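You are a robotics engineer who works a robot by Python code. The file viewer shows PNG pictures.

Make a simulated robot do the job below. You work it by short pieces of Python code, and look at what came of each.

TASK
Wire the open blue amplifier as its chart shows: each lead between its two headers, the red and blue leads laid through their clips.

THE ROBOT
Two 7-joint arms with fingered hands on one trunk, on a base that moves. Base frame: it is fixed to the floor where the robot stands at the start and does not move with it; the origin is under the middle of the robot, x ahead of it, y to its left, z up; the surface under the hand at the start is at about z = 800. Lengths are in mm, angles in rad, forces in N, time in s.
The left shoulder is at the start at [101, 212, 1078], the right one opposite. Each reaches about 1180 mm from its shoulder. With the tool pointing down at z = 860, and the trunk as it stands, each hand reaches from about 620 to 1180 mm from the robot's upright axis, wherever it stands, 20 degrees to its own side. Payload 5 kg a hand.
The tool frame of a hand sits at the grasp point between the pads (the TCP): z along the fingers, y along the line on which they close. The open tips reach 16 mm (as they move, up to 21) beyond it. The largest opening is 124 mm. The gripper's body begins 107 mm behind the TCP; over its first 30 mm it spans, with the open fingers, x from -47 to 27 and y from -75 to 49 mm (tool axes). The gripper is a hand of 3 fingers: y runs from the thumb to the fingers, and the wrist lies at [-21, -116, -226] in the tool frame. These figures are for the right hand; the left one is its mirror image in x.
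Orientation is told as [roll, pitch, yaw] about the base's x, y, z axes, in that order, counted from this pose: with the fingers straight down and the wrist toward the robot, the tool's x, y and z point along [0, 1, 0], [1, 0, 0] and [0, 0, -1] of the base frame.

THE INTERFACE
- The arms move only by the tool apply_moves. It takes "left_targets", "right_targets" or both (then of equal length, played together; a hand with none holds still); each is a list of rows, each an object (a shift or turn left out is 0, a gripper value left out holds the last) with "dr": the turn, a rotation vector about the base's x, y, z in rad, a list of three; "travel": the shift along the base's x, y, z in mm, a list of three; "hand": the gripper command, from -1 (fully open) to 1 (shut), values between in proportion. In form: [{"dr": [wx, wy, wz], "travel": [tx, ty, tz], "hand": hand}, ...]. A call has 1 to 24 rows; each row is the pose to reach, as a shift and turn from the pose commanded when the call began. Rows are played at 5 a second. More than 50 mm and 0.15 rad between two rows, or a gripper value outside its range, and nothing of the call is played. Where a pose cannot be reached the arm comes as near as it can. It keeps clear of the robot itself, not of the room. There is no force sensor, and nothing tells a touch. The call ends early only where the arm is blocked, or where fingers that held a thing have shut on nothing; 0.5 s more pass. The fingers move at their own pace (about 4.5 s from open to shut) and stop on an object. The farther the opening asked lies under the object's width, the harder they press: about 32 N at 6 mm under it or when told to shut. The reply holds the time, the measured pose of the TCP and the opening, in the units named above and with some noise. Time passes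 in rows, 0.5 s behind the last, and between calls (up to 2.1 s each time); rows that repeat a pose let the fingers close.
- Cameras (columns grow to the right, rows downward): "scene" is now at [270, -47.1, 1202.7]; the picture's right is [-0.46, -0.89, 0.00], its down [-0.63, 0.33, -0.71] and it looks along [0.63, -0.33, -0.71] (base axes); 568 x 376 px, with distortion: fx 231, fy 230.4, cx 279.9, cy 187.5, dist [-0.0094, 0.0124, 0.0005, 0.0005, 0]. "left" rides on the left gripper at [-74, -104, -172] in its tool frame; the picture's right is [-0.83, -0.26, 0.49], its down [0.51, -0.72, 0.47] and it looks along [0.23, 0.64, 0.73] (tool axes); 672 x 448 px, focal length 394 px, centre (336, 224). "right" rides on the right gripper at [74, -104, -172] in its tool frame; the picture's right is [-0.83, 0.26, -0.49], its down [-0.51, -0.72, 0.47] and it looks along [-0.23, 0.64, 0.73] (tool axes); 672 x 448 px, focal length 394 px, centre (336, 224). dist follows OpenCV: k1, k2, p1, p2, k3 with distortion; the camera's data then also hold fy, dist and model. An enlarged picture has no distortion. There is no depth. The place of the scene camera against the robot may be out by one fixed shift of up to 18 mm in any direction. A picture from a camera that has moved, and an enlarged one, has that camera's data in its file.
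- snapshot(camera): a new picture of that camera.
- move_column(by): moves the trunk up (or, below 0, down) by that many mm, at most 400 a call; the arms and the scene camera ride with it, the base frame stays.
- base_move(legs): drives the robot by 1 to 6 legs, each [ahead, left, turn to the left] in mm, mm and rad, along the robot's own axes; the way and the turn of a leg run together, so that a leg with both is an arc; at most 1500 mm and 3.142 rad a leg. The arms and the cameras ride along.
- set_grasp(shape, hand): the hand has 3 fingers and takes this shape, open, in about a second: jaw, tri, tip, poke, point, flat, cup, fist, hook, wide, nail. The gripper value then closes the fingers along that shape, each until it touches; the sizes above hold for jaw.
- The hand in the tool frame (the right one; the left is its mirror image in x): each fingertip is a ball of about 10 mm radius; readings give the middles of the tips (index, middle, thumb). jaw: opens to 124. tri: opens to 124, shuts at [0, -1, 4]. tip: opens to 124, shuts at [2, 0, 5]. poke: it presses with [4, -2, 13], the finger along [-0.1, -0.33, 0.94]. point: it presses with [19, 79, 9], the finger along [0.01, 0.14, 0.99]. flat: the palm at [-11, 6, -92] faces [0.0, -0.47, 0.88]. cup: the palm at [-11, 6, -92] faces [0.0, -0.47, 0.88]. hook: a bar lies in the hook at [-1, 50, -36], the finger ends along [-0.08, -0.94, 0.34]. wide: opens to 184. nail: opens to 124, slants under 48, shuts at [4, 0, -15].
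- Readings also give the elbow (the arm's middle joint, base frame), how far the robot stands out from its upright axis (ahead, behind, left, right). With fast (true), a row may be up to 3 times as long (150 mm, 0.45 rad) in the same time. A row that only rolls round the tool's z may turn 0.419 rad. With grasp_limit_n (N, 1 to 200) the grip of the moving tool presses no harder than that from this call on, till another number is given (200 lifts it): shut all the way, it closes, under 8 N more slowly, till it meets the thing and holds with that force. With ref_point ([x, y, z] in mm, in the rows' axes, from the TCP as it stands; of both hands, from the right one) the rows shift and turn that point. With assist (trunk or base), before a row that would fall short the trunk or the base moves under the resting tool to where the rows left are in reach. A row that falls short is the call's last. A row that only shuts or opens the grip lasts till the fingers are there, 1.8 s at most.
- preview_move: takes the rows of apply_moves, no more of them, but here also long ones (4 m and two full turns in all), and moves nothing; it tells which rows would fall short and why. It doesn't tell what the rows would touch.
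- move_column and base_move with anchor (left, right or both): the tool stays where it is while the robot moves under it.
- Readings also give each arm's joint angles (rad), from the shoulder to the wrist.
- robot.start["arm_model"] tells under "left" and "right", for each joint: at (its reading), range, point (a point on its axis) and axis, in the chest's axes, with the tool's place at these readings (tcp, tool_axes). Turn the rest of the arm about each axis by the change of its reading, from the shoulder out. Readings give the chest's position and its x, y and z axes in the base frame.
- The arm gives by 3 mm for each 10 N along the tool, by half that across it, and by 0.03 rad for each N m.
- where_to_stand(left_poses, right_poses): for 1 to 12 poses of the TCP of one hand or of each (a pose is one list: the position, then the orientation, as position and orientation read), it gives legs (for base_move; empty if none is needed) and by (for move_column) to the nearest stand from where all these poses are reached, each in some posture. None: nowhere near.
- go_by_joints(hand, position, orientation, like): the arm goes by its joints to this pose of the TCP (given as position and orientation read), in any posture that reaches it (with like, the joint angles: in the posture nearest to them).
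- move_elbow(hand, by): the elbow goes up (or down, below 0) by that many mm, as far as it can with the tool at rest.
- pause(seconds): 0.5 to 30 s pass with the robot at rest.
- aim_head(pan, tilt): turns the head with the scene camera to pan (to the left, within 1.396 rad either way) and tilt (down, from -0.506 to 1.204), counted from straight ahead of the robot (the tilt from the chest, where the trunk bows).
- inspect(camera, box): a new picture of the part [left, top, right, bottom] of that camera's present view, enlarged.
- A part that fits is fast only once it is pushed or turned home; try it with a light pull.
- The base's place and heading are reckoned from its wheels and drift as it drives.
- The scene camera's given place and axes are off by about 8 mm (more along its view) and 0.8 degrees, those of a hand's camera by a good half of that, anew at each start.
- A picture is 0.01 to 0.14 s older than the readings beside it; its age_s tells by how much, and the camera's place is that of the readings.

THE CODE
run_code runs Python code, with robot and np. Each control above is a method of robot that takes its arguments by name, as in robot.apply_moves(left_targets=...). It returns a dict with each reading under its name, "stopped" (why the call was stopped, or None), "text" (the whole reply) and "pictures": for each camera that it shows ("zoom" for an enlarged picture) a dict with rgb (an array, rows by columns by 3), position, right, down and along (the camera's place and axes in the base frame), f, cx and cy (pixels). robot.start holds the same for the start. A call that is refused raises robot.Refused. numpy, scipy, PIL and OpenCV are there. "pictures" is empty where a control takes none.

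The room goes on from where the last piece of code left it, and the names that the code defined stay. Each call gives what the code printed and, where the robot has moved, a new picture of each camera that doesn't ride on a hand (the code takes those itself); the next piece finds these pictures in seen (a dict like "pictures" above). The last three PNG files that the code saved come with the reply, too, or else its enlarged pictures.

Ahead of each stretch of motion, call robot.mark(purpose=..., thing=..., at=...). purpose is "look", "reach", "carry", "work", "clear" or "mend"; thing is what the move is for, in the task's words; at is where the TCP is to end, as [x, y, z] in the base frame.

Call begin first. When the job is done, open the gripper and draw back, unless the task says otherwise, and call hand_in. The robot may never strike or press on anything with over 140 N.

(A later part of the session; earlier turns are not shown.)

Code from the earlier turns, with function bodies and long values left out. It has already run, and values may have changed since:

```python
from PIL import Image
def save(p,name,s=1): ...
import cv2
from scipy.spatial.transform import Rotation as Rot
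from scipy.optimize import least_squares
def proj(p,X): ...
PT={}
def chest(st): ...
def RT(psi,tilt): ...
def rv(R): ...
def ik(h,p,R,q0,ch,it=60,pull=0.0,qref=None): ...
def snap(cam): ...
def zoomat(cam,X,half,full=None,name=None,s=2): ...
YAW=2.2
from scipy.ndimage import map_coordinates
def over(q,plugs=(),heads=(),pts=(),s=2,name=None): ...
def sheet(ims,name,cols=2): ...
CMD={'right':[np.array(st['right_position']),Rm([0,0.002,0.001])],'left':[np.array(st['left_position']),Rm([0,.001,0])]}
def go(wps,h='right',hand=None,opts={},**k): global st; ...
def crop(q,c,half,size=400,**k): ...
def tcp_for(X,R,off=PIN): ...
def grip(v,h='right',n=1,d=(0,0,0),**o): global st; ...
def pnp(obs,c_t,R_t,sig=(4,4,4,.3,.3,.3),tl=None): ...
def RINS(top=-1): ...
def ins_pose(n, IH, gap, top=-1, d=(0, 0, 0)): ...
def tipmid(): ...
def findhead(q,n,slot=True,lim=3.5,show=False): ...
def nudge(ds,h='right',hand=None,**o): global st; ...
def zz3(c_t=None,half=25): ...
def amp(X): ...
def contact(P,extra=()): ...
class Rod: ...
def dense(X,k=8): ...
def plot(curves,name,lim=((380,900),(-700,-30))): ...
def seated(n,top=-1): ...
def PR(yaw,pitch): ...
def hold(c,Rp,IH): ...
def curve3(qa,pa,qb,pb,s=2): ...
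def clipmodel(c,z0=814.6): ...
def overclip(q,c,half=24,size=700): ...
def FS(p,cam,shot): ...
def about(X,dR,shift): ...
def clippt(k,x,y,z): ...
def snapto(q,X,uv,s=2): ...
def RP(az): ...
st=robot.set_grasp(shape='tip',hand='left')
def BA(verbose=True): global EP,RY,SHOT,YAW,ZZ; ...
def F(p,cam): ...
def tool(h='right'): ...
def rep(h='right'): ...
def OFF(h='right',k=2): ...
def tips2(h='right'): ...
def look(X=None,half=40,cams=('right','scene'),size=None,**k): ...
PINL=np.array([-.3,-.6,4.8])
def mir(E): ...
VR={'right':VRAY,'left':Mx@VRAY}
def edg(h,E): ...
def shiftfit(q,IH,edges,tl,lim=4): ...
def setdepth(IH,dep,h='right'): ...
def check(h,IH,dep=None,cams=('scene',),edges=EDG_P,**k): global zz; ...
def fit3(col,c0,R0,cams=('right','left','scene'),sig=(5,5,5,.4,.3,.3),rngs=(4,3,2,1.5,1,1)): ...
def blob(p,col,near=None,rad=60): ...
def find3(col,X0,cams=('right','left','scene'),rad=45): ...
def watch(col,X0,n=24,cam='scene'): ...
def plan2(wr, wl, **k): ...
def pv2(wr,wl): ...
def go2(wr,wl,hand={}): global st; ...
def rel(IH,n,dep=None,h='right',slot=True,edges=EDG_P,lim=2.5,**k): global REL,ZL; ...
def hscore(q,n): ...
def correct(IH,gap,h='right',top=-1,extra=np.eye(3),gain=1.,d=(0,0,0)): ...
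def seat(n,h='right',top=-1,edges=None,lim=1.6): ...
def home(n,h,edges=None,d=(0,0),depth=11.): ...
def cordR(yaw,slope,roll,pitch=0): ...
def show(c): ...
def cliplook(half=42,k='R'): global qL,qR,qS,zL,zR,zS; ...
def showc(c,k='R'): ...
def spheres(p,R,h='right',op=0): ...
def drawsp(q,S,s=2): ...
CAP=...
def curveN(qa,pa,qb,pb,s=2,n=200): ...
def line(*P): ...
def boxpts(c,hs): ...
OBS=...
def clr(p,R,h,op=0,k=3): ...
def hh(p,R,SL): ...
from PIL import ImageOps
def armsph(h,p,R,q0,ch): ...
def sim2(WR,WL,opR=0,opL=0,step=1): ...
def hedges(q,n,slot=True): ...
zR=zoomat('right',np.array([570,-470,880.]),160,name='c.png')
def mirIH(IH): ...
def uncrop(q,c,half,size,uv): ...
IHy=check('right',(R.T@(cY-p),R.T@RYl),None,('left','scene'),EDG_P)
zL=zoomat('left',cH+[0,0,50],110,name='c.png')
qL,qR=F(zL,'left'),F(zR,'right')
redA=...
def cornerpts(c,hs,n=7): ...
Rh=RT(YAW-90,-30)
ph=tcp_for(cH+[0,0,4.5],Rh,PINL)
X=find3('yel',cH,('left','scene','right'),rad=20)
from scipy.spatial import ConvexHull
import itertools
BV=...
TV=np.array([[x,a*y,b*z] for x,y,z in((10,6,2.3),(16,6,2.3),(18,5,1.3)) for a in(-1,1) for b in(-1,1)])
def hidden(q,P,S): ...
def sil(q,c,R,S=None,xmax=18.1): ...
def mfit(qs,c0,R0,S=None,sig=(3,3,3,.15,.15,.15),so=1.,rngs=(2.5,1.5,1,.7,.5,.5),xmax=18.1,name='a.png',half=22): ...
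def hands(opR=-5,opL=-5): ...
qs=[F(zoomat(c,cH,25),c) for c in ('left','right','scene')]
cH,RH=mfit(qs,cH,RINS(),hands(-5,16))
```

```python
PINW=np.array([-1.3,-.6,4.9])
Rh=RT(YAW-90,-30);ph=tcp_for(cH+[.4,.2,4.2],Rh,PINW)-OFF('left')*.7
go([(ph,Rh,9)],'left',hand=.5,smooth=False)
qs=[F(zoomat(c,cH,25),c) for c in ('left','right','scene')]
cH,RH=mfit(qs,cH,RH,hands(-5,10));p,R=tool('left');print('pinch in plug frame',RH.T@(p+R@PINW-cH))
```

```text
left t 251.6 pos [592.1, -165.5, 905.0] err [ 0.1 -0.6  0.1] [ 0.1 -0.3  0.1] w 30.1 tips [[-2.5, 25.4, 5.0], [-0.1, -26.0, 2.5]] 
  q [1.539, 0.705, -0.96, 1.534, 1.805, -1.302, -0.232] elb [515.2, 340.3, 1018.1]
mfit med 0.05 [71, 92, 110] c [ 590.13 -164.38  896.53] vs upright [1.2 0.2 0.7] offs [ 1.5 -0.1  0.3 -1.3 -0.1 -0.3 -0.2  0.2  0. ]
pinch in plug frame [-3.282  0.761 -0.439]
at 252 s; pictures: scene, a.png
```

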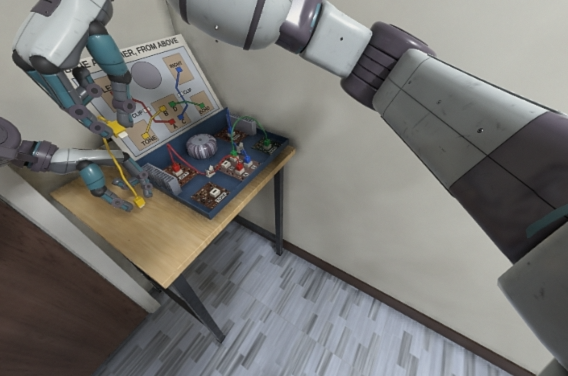

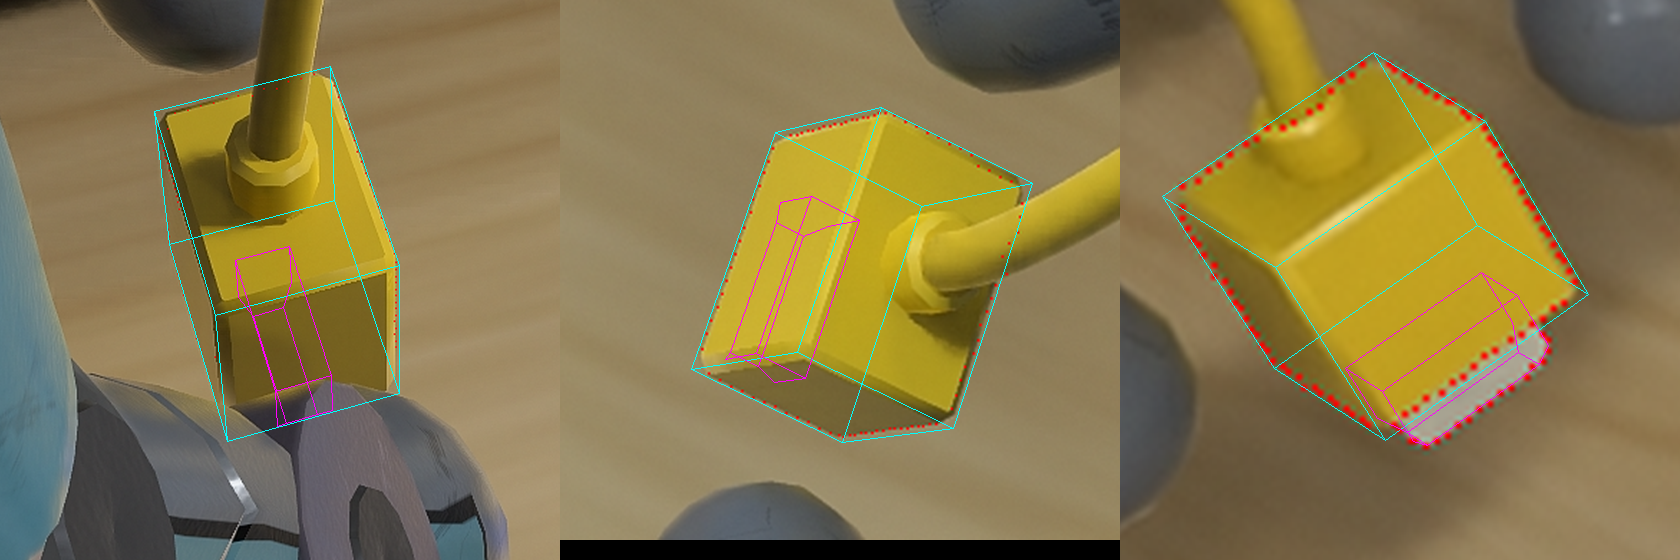

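```python
grip(1,'left',2,np.array((.6,.4,.8)))
grip(1,'left',1)
qs=[F(zoomat(c,cH,25),c) for c in ('left','right','scene')]
cH,RH=mfit(qs,cH,RH,hands(-5,-7));p,R=tool('left');print('pinch in plug frame',RH.T@(p+R@PINW-cH));IHb=(R.T@(cH-p),R.T@RH);print(IHb)
p,R=ins_pose('B',IHb,-8);print(p,clr(p,R,'left',-8,4),clr(p,R,'left',0,2))
```

```text
left t 252.5 pos [594.7, -166.0, 904.6] err [ 0.5 -0.3 -0.7] [ 0.1 -0.2  0.1] w 11.8 tips [[-3.1, 15.5, 5.8], [0.2, -20.9, 4.3]] 
  q [1.541, 0.705, -0.958, 1.531, 1.806, -1.304, -0.234] elb [515.2, 340.3, 1018.1]
left t 253.3 pos [594.7, -166.0, 904.6] err [ 0.5 -0.3 -0.8] [ 0.1 -0.2  0.1] w 9.7 tips [[-3.0, 12.5, 5.5], [3.7, -17.6, 3.5]] 
  q [1.541, 0.705, -0.958, 1.531, 1.806, -1.304, -0.234] elb [515.2, 340.3, 1018.1]
mfit med 0.05 [46, 59, 84] c [ 590.62 -162.26  895.95] vs upright [-2.9 -0.4 -8.4] offs [ 0.3  0.1 -0.2 -0.5 -0.1 -0.3  0.3  0.3  0.5]
pinch in plug frame [-3.987  1.324  0.371]
(array([ 1.205, -1.64 ,  8.13 ]), array([[ 0.498, -0.154, -0.854],
       [ 0.053,  0.988, -0.147],
       [ 0.866,  0.028,  0.5  ]]))
[ 585.619 -449.899  848.226] [(1, 'pD', 1), (2, 'redA', 8), (7, 'gh', 1), (19, 'clips', 9)] [(-1, 'pD', 0), (0, 'redA', 8)]
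at 254 s; pictures: scene, a.png
```

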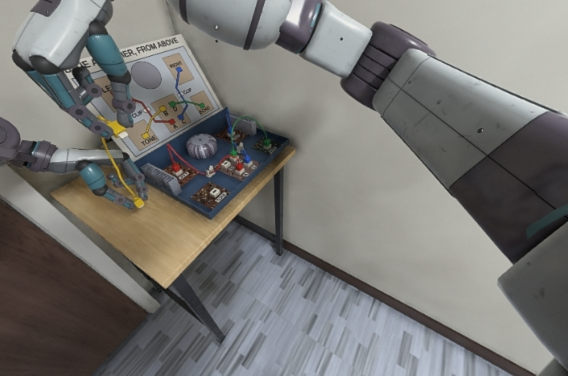

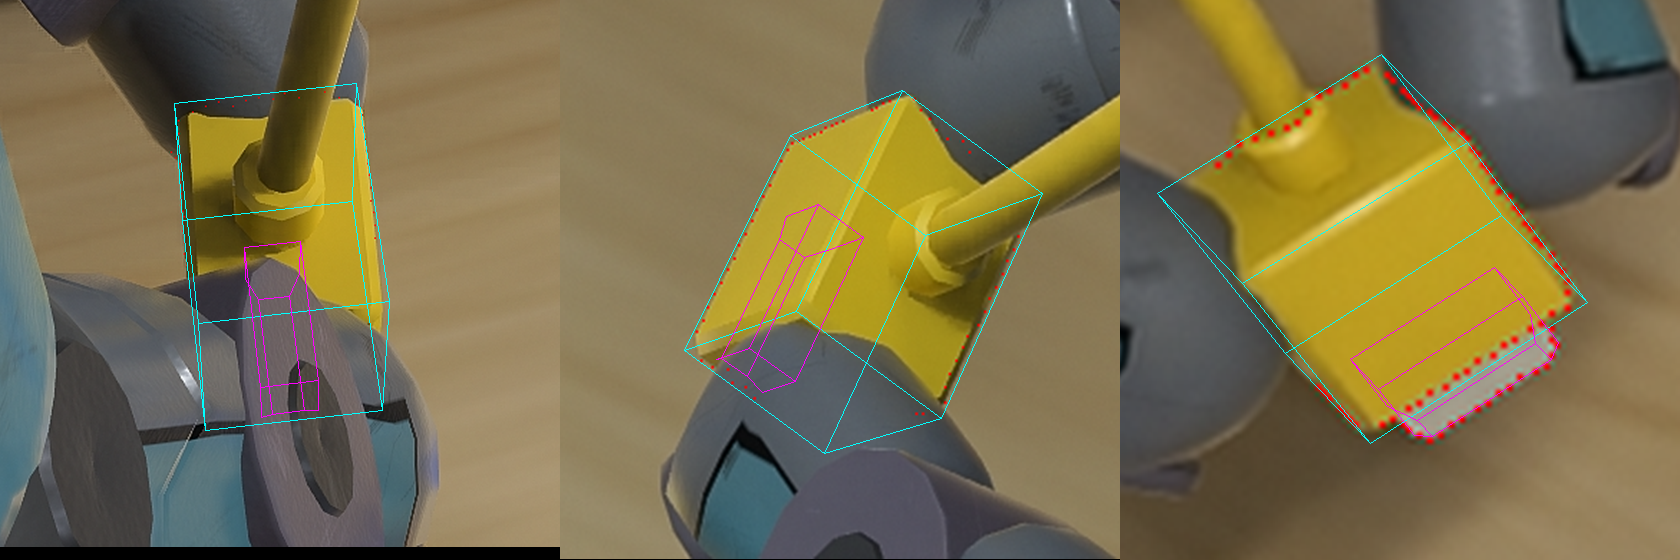

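```python
IHy=check('right',IHy,6.1,('scene',));print(IHy)
p,R=tool();qs=[F(zoomat(c,p+R@IHy[0],25),c) for c in ('right','scene')];c_,R_=mfit(qs,p+R@IHy[0],R@IHy[1],hands());print(R.T@(c_-p),R.T@(c_-p)@VR['right'])
pT,RTo=ins_pose('TONE',IHy,20);pT=pT-OFF()*.5;pB,RB=ins_pose('B',IHb,42)
WR=[(np.array([495,-225,1110.]),RT(93,-10),22),(np.array([503,-320,975.]),RT(92,-40),32),(pT+[0,0,36],RTo,25),(pT,RTo,14)]
WL=[(np.array([590,-230,930.]),None),(pB+[4,50,32],RB),(pB+[5,2,14],RB),(pB+[4,0,0],RB)]
sim2(WR,WL,-5,-8,1);pv2(WR,WL)
```

```text
autofit med 0.04 in hand [ 1.14 -1.25  7.92] rot [ 2.6 -3.2 -0.5] vs upright [-3.5 56.2  1.3]
free depth 5.474593656404725 tips 1.03685426956858
(array([ 0.957, -0.967,  8.449]), array([[ 0.833,  0.005,  0.554],
       [-0.006, -1.   ,  0.018],
       [ 0.554, -0.018, -0.833]]))
mfit med 0.17 [89, 85] c [ 492.33 -172.54 1127.45] vs upright [-4.9 63.7  0.9] offs [-0.7 -0.4 -1.3  0.8  0.5  1.1]
[-0.067 -0.274  9.753] 7.83345239625629
0 [ 492. -180. 1135.] [(288, 'sink', 8)] [ 593. -172.  908.] [(69, 'sink', 5)] arms 120.0 ymin -570.0 m 0.42 0.7 e 0.0
1 [ 493. -193. 1127.] [(278, 'sink', 8)] [ 592. -189.  914.] [(64, 'sink', 1)] arms 112.0 ymin -579.0 m 0.44 0.7 e 0.001
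2 [ 494. -209. 1119.] [(268, 'sink', 8)] [ 591. -210.  922.] [(59, 'sink', 0)] arms 104.0 ymin -589.0 m 0.47 0.7 e 0.0
3 [ 495. -224. 1109.] [(257, 'sink', 8)] [ 590. -230.  928.] [(57, 'sink', 0)] arms 97.0 ymin -598.0 m 0.5 0.7 e 0.0
4 [ 496. -241. 1088.] [(237, 'sink', 8)] [ 590. -258.  930.] [(57, 'redL', 5)] arms 88.0 ymin -610.0 m 0.57 0.71 e 0.0
5 [ 498. -257. 1065.] [(217, 'sink', 8)] [ 590. -287.  930.] [(45, 'redL', 5)] arms 84.0 ymin -620.0 m 0.64 0.73 e 0.0
6 [ 499. -274. 1040.] [(193, 'lwall', 0)] [ 590. -318.  930.] [(43, 'redL', 5)] arms 86.0 ymin -628.0 m 0.66 0.74 e 0.0
7 [ 500. -290. 1018.] [(172, 'lwall', 0)] [ 590. -346.  930.] [(49, 'redL', 6)] arms 88.0 ymin -633.0 m 0.64 0.76 e 0.0
8 [ 502. -308.  992.] [(148, 'redA', 8)] [ 590. -378.  930.] [(58, 'redL', 6)] arms 79.0 ymin -637.0 m 0.62 0.73 e 0.0
9 [ 504. -321.  968.] [(123, 'redA', 8)] [ 590. -404.  928.] [(48, 'redA', 0)] arms 74.0 ymin -637.0 m 0.6 0.68 e 0.0
10 [ 507. -326.  946.] [(104, 'wall', 8)] [ 590. -421.  922.] [(42, 'redA', 0)] arms 75.0 ymin -634.0 m 0.59 0.64 e 0.0
11 [ 509. -330.  922.] [(84, 'wall', 8)] [ 590. -439.  916.] [(28, 'gh', 1)] arms 80.0 ymin -629.0 m 0.59 0.59 e 0.0
12 [ 511. -332.  905.] [(70, 'wall', 8)] [ 590. -448.  910.] [(19, 'gh', 1)] arms 85.0 ymin -624.0 m 0.6 0.57 e 0.001
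13 [ 511. -332.  891.] [(57, 'wall', 1)] [ 590. -449.  905.] [(16, 'gh', 1)] arms 86.0 ymin -621.0 m 0.61 0.57 e 0.001
14 [ 511. -332.  879.] [(46, 'wall', 1)] [ 590. -450.  900.] [(14, 'gh', 1)] arms 88.0 ymin -619.0 m 0.62 0.57 e 0.0
15 [ 511. -332.  874.] [(42, 'wall', 1)] [ 590. -450.  898.] [(14, 'gh', 1)] arms 88.0 ymin -618.0 m 0.63 0.56 e 0.0
16 every row is in reach
left fingertips at the last pose, as now bent (base frame): [[587.0, -464.0, 895.0], [635.0, -441.0, 954.0], [586.0, -432.0, 896.0]]
right fingertips at the last pose, as now bent (base frame): [[513.0, -317.0, 868.0], [458.0, -337.0, 924.0], [512.0, -350.0, 869.0]]
at 254 s; pictures: scene, d.png, a.png
```

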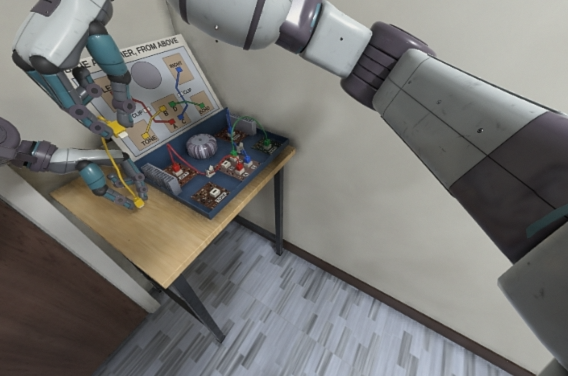

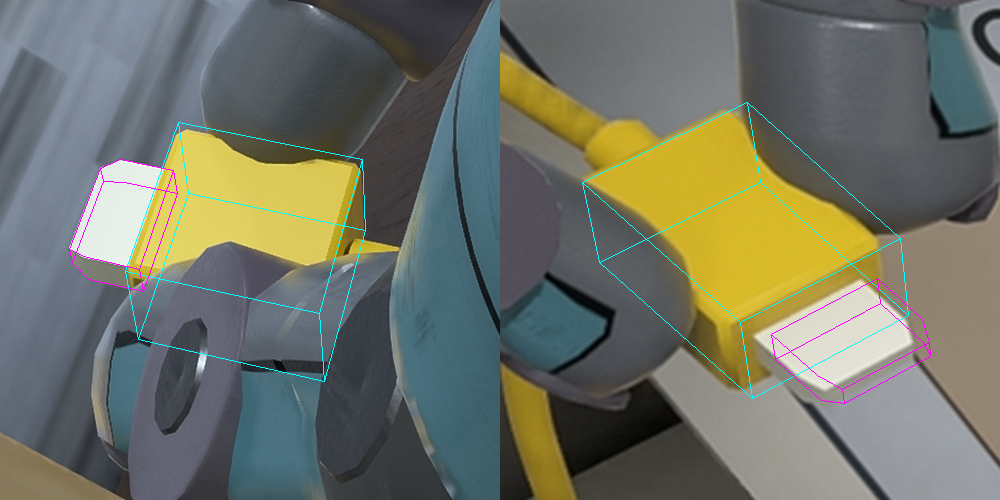

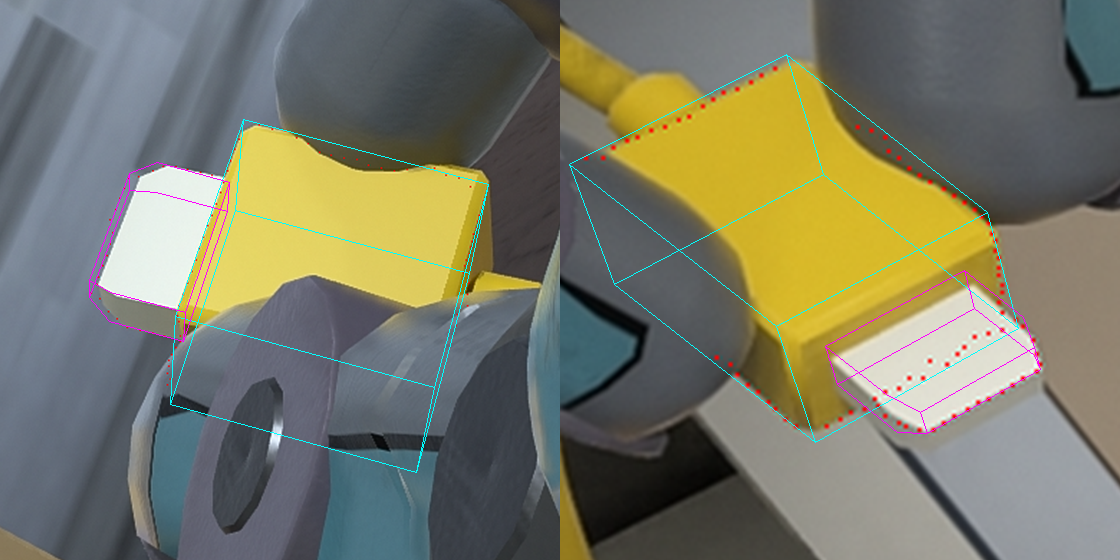

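```python
robot.mark(purpose='carry',thing='yellow lead to headers TONE and B',at=list(map(float,pT)))
go2(WR,WL)
IHy=rel(IHy,'TONE',6.1,'right')
zS=zoomat('scene',np.array([555,-400,880.]),110,name='b.png');save(snap('left'),'c.png',2)
```

```text
right t 257.7 pos [511.0, -330.5, 872.3] err [ 0.1  1.8 -1.5] [0.1 0.  0.1] w 11.3 tips [[4.0, 14.5, 4.5], [2.5, -19.2, 3.1]] 
  q [1.272, 0.911, -0.911, 1.885, 1.808, -0.735, -1.969] elb [-89.9, -553.9, 984.0]
left t 257.7 pos [589.6, -450.7, 899.6] err [ 0.8 -0.4  0.7] [ 0.1 -0.2 -0.3] w 9.6 tips [[-4.5, 13.1, 5.7], [1.2, -17.3, 2.5]] 
  q [1.749, 0.164, -1.1, 0.955, 1.635, -1.187, -0.112] elb [501.2, 70.1, 1056.6]
autofit med 0.05 in hand [ 1.43 -1.72  7.5 ] rot [0.5 1.1 1.9] vs upright [-1.8 -1.1 -0.4]
free depth 4.81
tip-slot [ 1.25  0.03 19.49] cam shift [-0.7  0.5 -1. ] true-cmd [ 1.   1.2 -0.4]
at 258 s; pictures: scene, a.png, b.png, c.png
```

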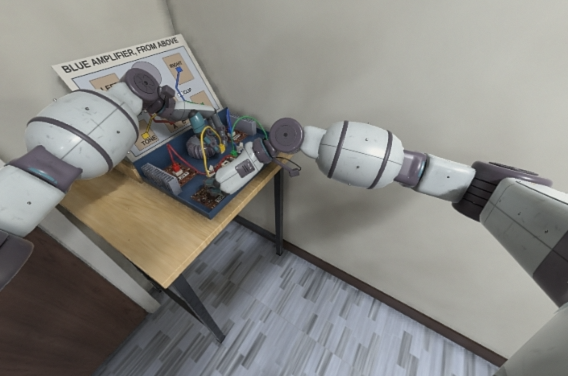

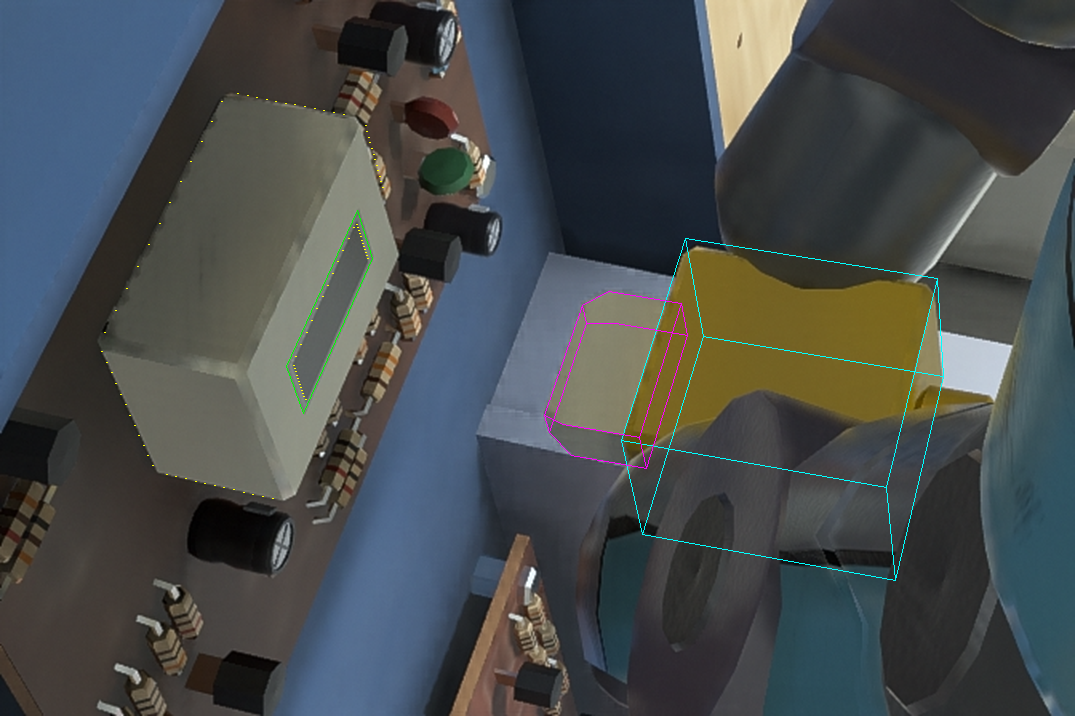

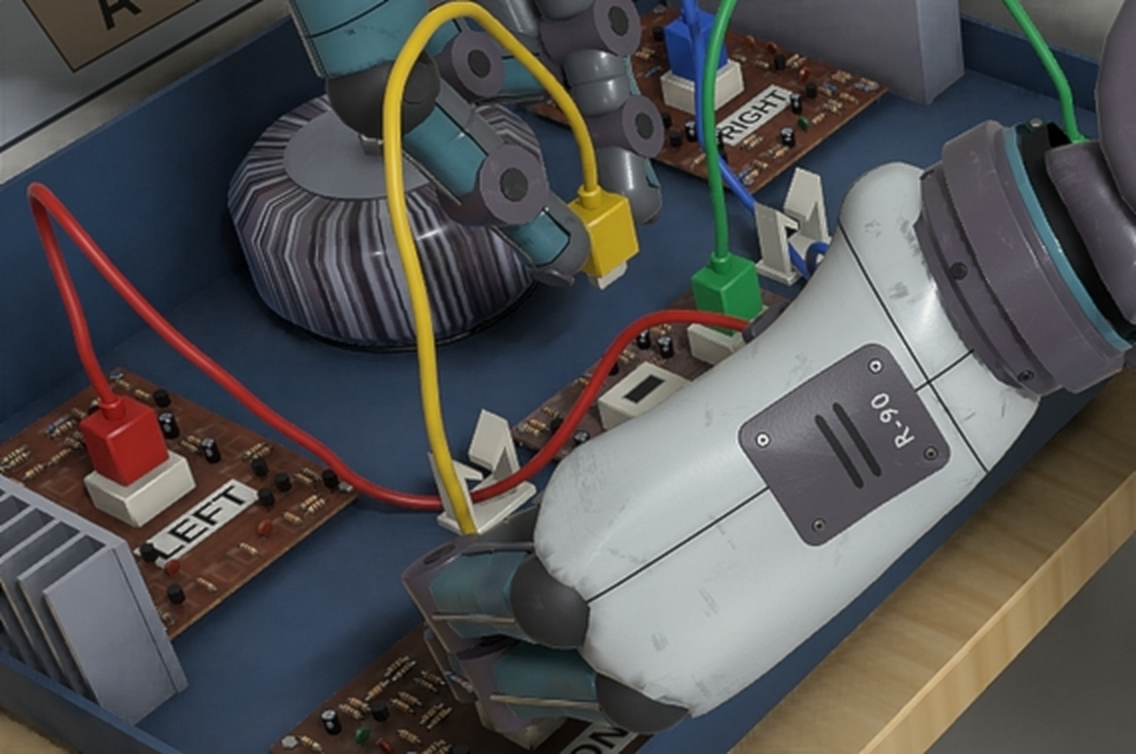

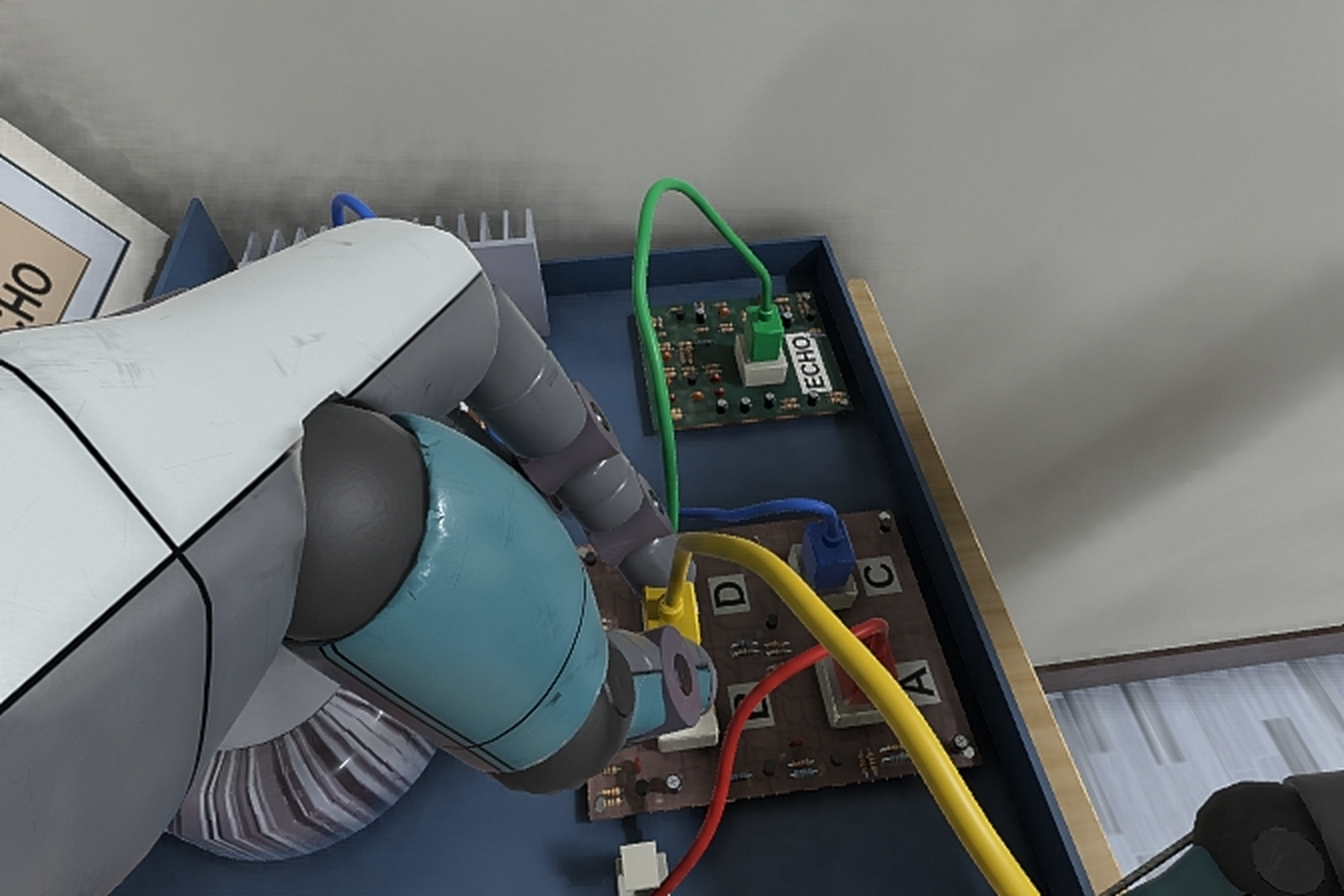

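```python
p1,R1=correct(IHy,2.5,'right',gain=.9)
go([(p1,R1,8)],'right',smooth=False)
IHy=rel(IHy,'TONE',6.1,'right',False)
```

```text
right t 258.8 pos [509.4, -331.7, 855.3] err [-0.5  1.1 -1.7] [-0.  -0.1  0.2] w 11.3 tips [[4.0, 14.5, 4.5], [2.5, -19.2, 3.1]] 
  q [1.246, 0.899, -0.901, 1.855, 1.848, -0.75, -2.014] elb [-89.3, -546.2, 975.9]
autofit med 0.04 in hand [ 1.3  -1.53  7.75] rot [-0.8  0.5 -0.4] vs upright [ 0.1 -0.7  0.9]
free depth 5.15
tip-slot [-0.55 -0.3   2.43] cam shift [-0.7  0.5 -1.1] true-cmd [ 0.3  0.7 -0.5]
at 259 s; pictures: scene, a.png
```

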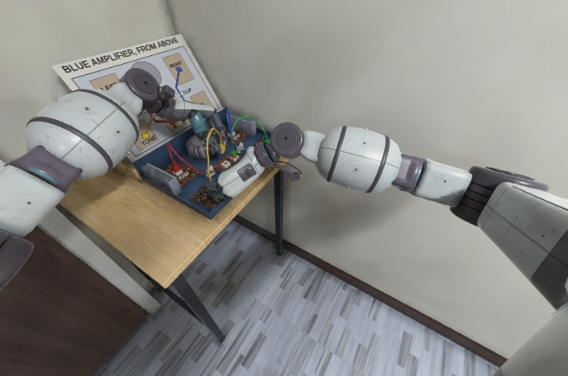

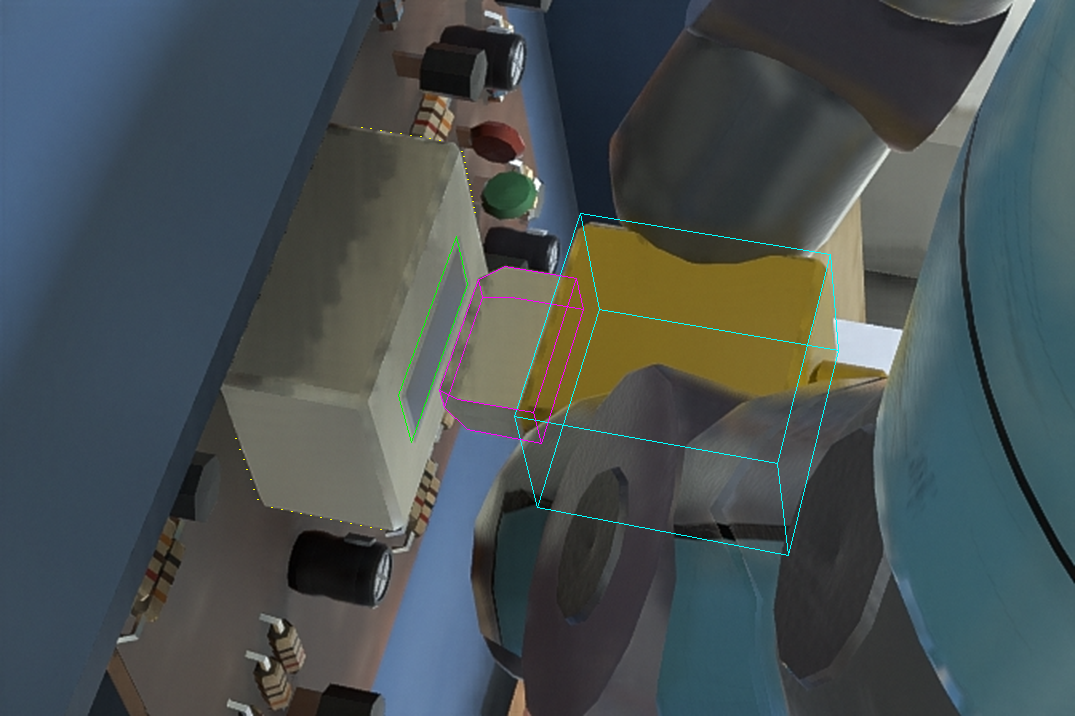

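```python
robot.mark(purpose='work',thing='yellow lead plug into header TONE',at=list(map(float,CMD['right'][0]-[0,0,10.4])))
nudge([np.array([-REL[0]*.7,-REL[1]*.7,z]) for z in (-1.5,-3.7,-5.7)],'right')
def close(h,n,half=12,name='b.png'):
    z=zoomat(h,PT[n]+[0,0,3],14);q=F(z,h);ImageOps.autocontrast(crop(q,PT[n]+[0,0,2],half,800),preserve_tone=True).save(name)
close('right','TONE',16)
```

```text
right t 260.1 pos [509.0, -330.7, 852.7] err [-1.7  2.1  1. ] [-0.1 -0.1  0.1] w 12.6 tips [[4.1, 13.7, 5.5], [2.5, -19.2, 3.1]] 
  q [1.239, 0.897, -0.901, 1.855, 1.843, -0.745, -2.018] elb [-93.3, -547.2, 973.7]
at 260 s; pictures: scene, b.png
```

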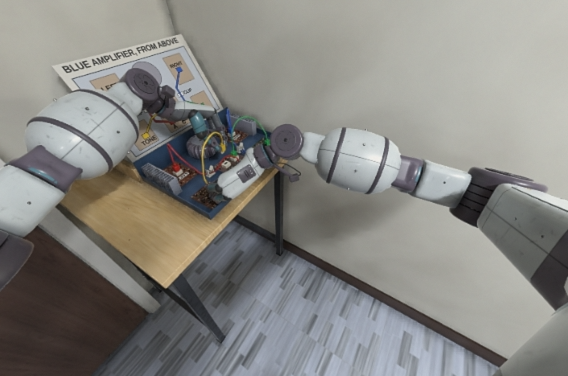

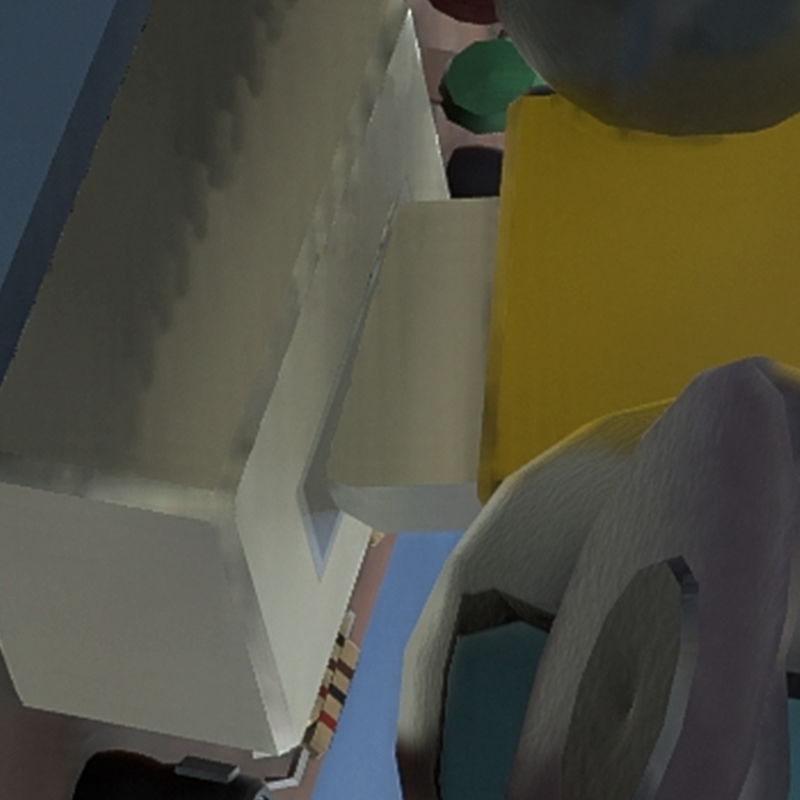

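```python
z=zoomat('right',PT['TONE']+[0,0,9],22);im=Image.fromarray(z['rgb']).resize((1344,896),Image.LANCZOS);ImageOps.autocontrast(im,cutoff=.5,preserve_tone=True).save('a.png')
close('right','TONE',12)
```

```text
at 261 s; pictures: a.png, b.png
```

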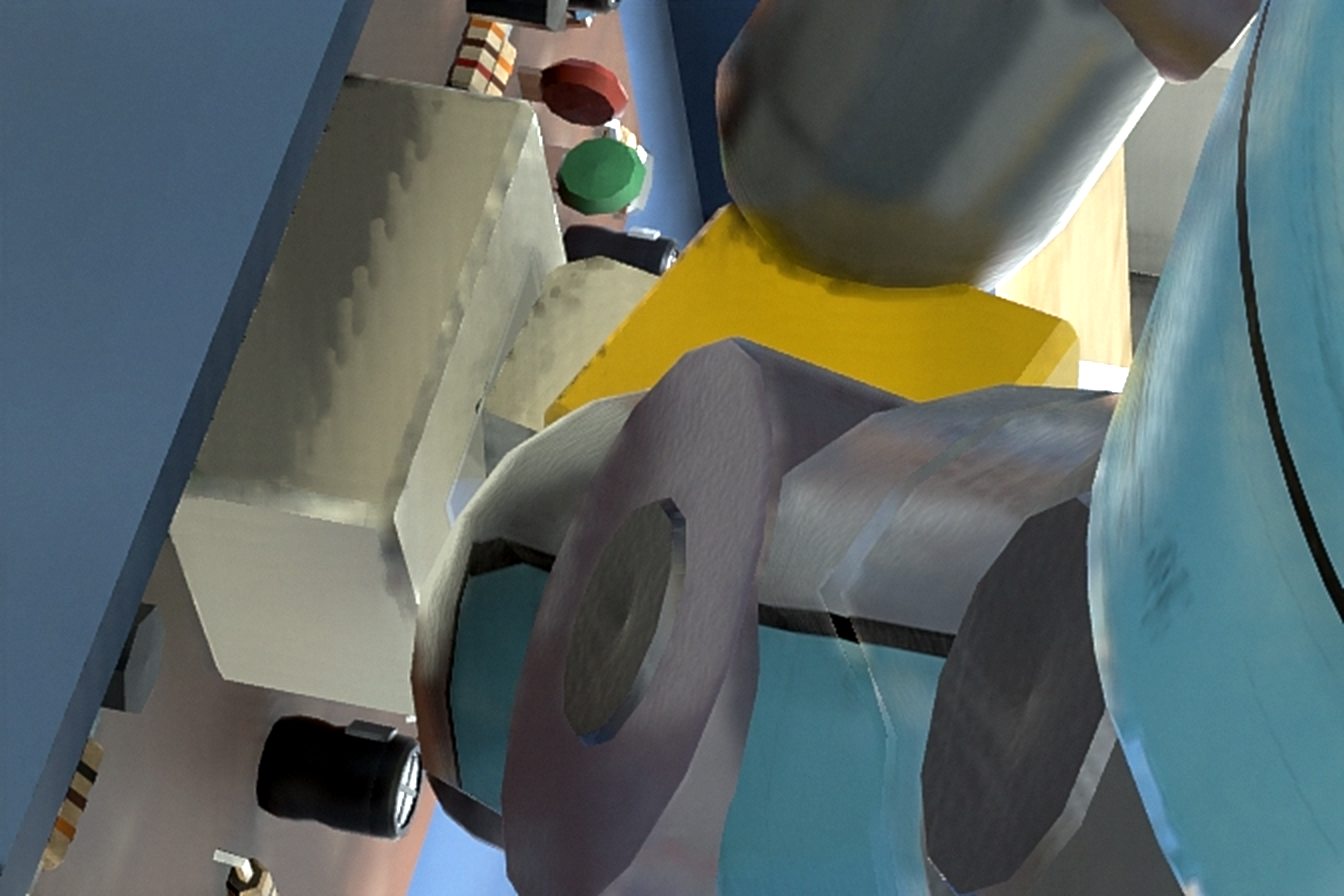

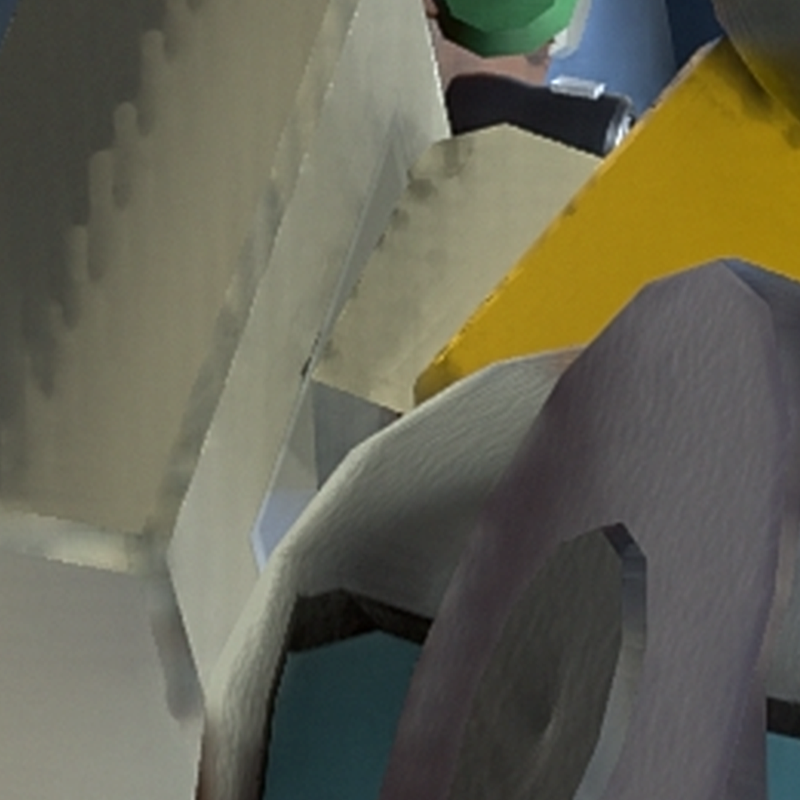

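```python
r=robot.snapshot(camera='right');print(r['text'][:1500]);print([k for k in r])
p,R=tool();zz=look(p+R@IHy[0],26,('right','scene','left'));tY=(p,R)
```

```text
taken
['stopped', 'text', 'taken', 'pictures']
at 261 s; pictures: a.png, b.png
```

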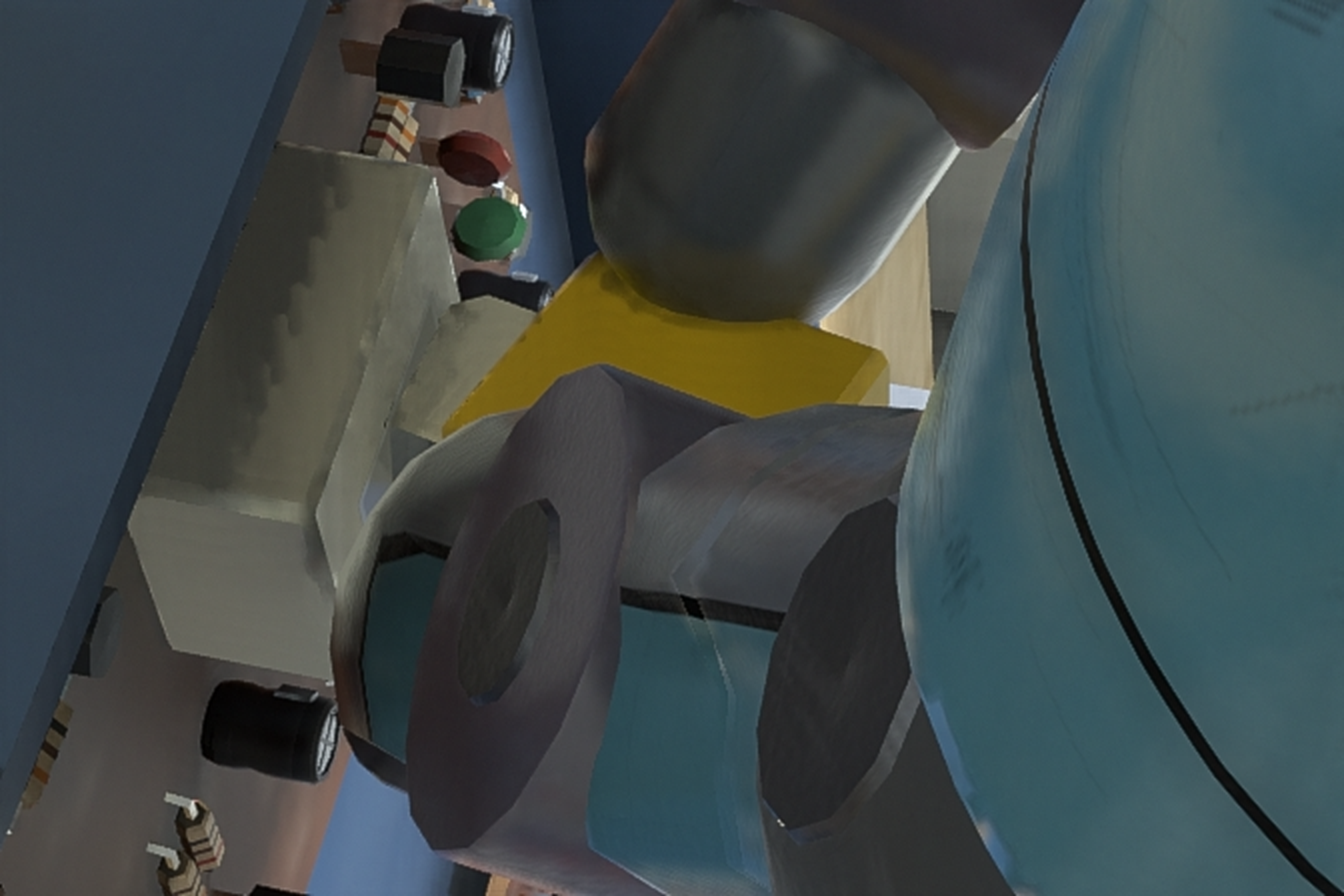

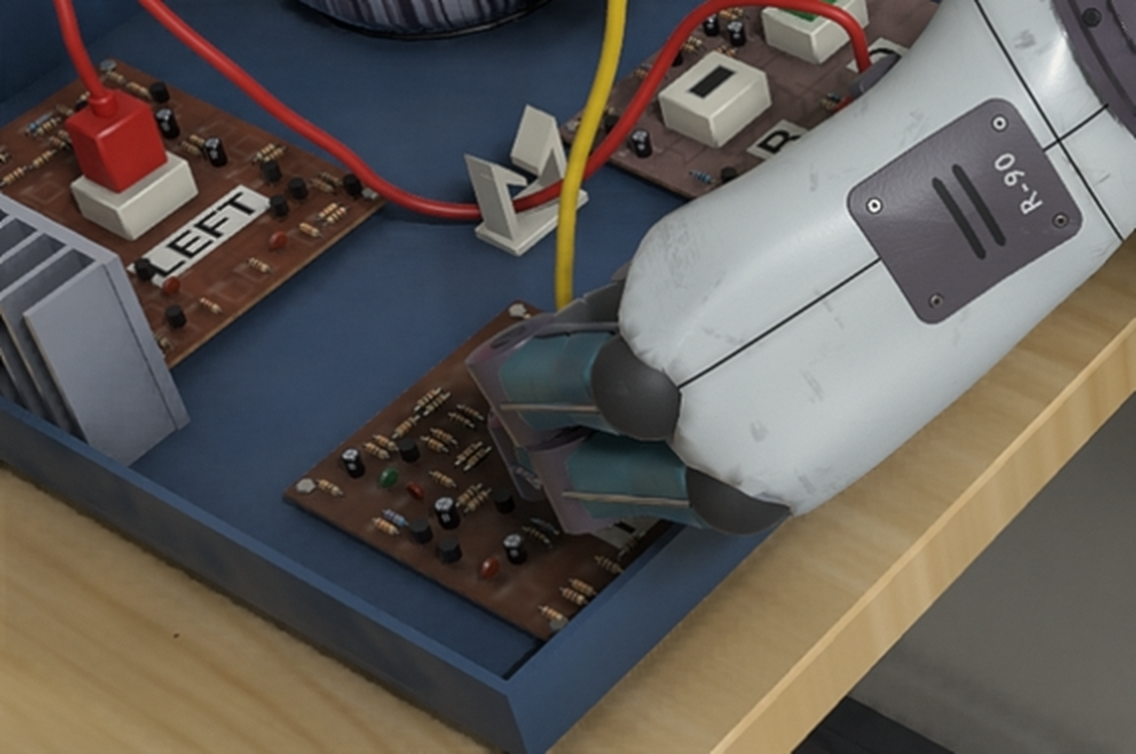

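```python
pts=[((9.6,-8.5,6.5),(598,252)),((-9.5,-8.5,6.5),(878,350)),((9.7,8.3,6.6),(441,429)),((18,-5,1.3),(448,307)),((16,-6,2.3),(490,296)),((16,6,2.3),(392,428)),((16,6,-2.3),(392,485))]
IHt=pnp([(zz[0],'right',pts)],*IHy,sig=(4,4,4,.6,.6,.6),tl=tY)
p,R=tY;c=p+R@IHt[0];Rp=R@IHt[1];print('depth',IHt[0]@VR['right'],'vs upright',np.degrees(rv(Rp@RINS().T)),'tip-slot',c+18*Rp[:,0]-PT['TONE']-[-.7,.5,-1.1]);print(Rp)
q=F(zz[0],'right');over(q,[(c,Rp)],pts=list(tips2()),s=2,name='a.png')
```

```text
res [ 0.   0.   0.  -0.7 -0.3  0.2 -0.4  1.   1.9  3.2  1.   0.3  0.4 -4.1 -0.6 -0.8 -1.1]
in hand [-0.076 -1.697 10.212] t [0.736 0.206 0.645] w [ 0.318 -0.946 -0.061] rot [ 13.436   4.19  -14.492]
depth 7.537526566340635 vs upright [ 14.802  -4.367 -12.632] tip-slot [2.524 4.184 0.117]
[[ 0.103 -0.176 -0.979]
 [ 0.245 -0.949  0.196]
 [-0.964 -0.26  -0.055]]
at 261 s; pictures: a.png
```

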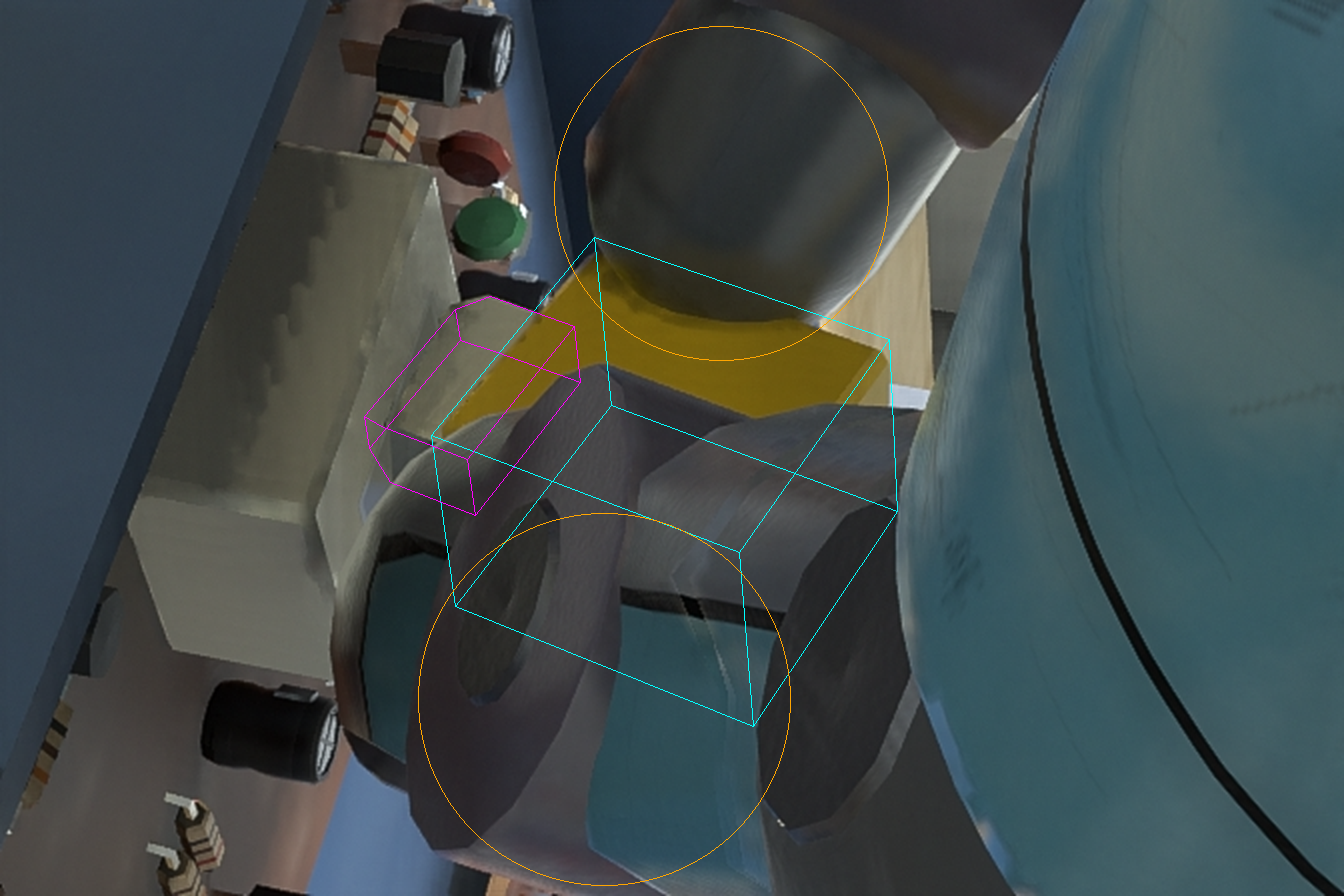

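```python
robot.mark(purpose='mend',thing='yellow lead plug (twisted in the pinch at TONE)',at=list(map(float,CMD['right'][0]+[0,0,7])))
nudge([np.array([0,0,z]) for z in (3.,6.5,6.5,6.5)],'right',grasp_limit_n=18)
p,R=tool();zz=look(p+R@IHy[0],26,('right',));tY=(p,R)
```

```text
STOPPED stopped in row 4 (right hand): the held thing left the tool; the commanded pose is now the measured one
right t 262.7 pos [509.0, -331.8, 856.8] err [-1.5  1.2 -0.9] [ 0.1 -0.   0.2] w 0.2 tips [[3.0, 7.5, 6.1], [-0.4, -10.6, 4.3]] 
  q [1.244, 0.899, -0.899, 1.859, 1.843, -0.75, -2.007] elb [-90.2, -547.1, 976.6]
at 263 s; pictures: scene, a.png
```

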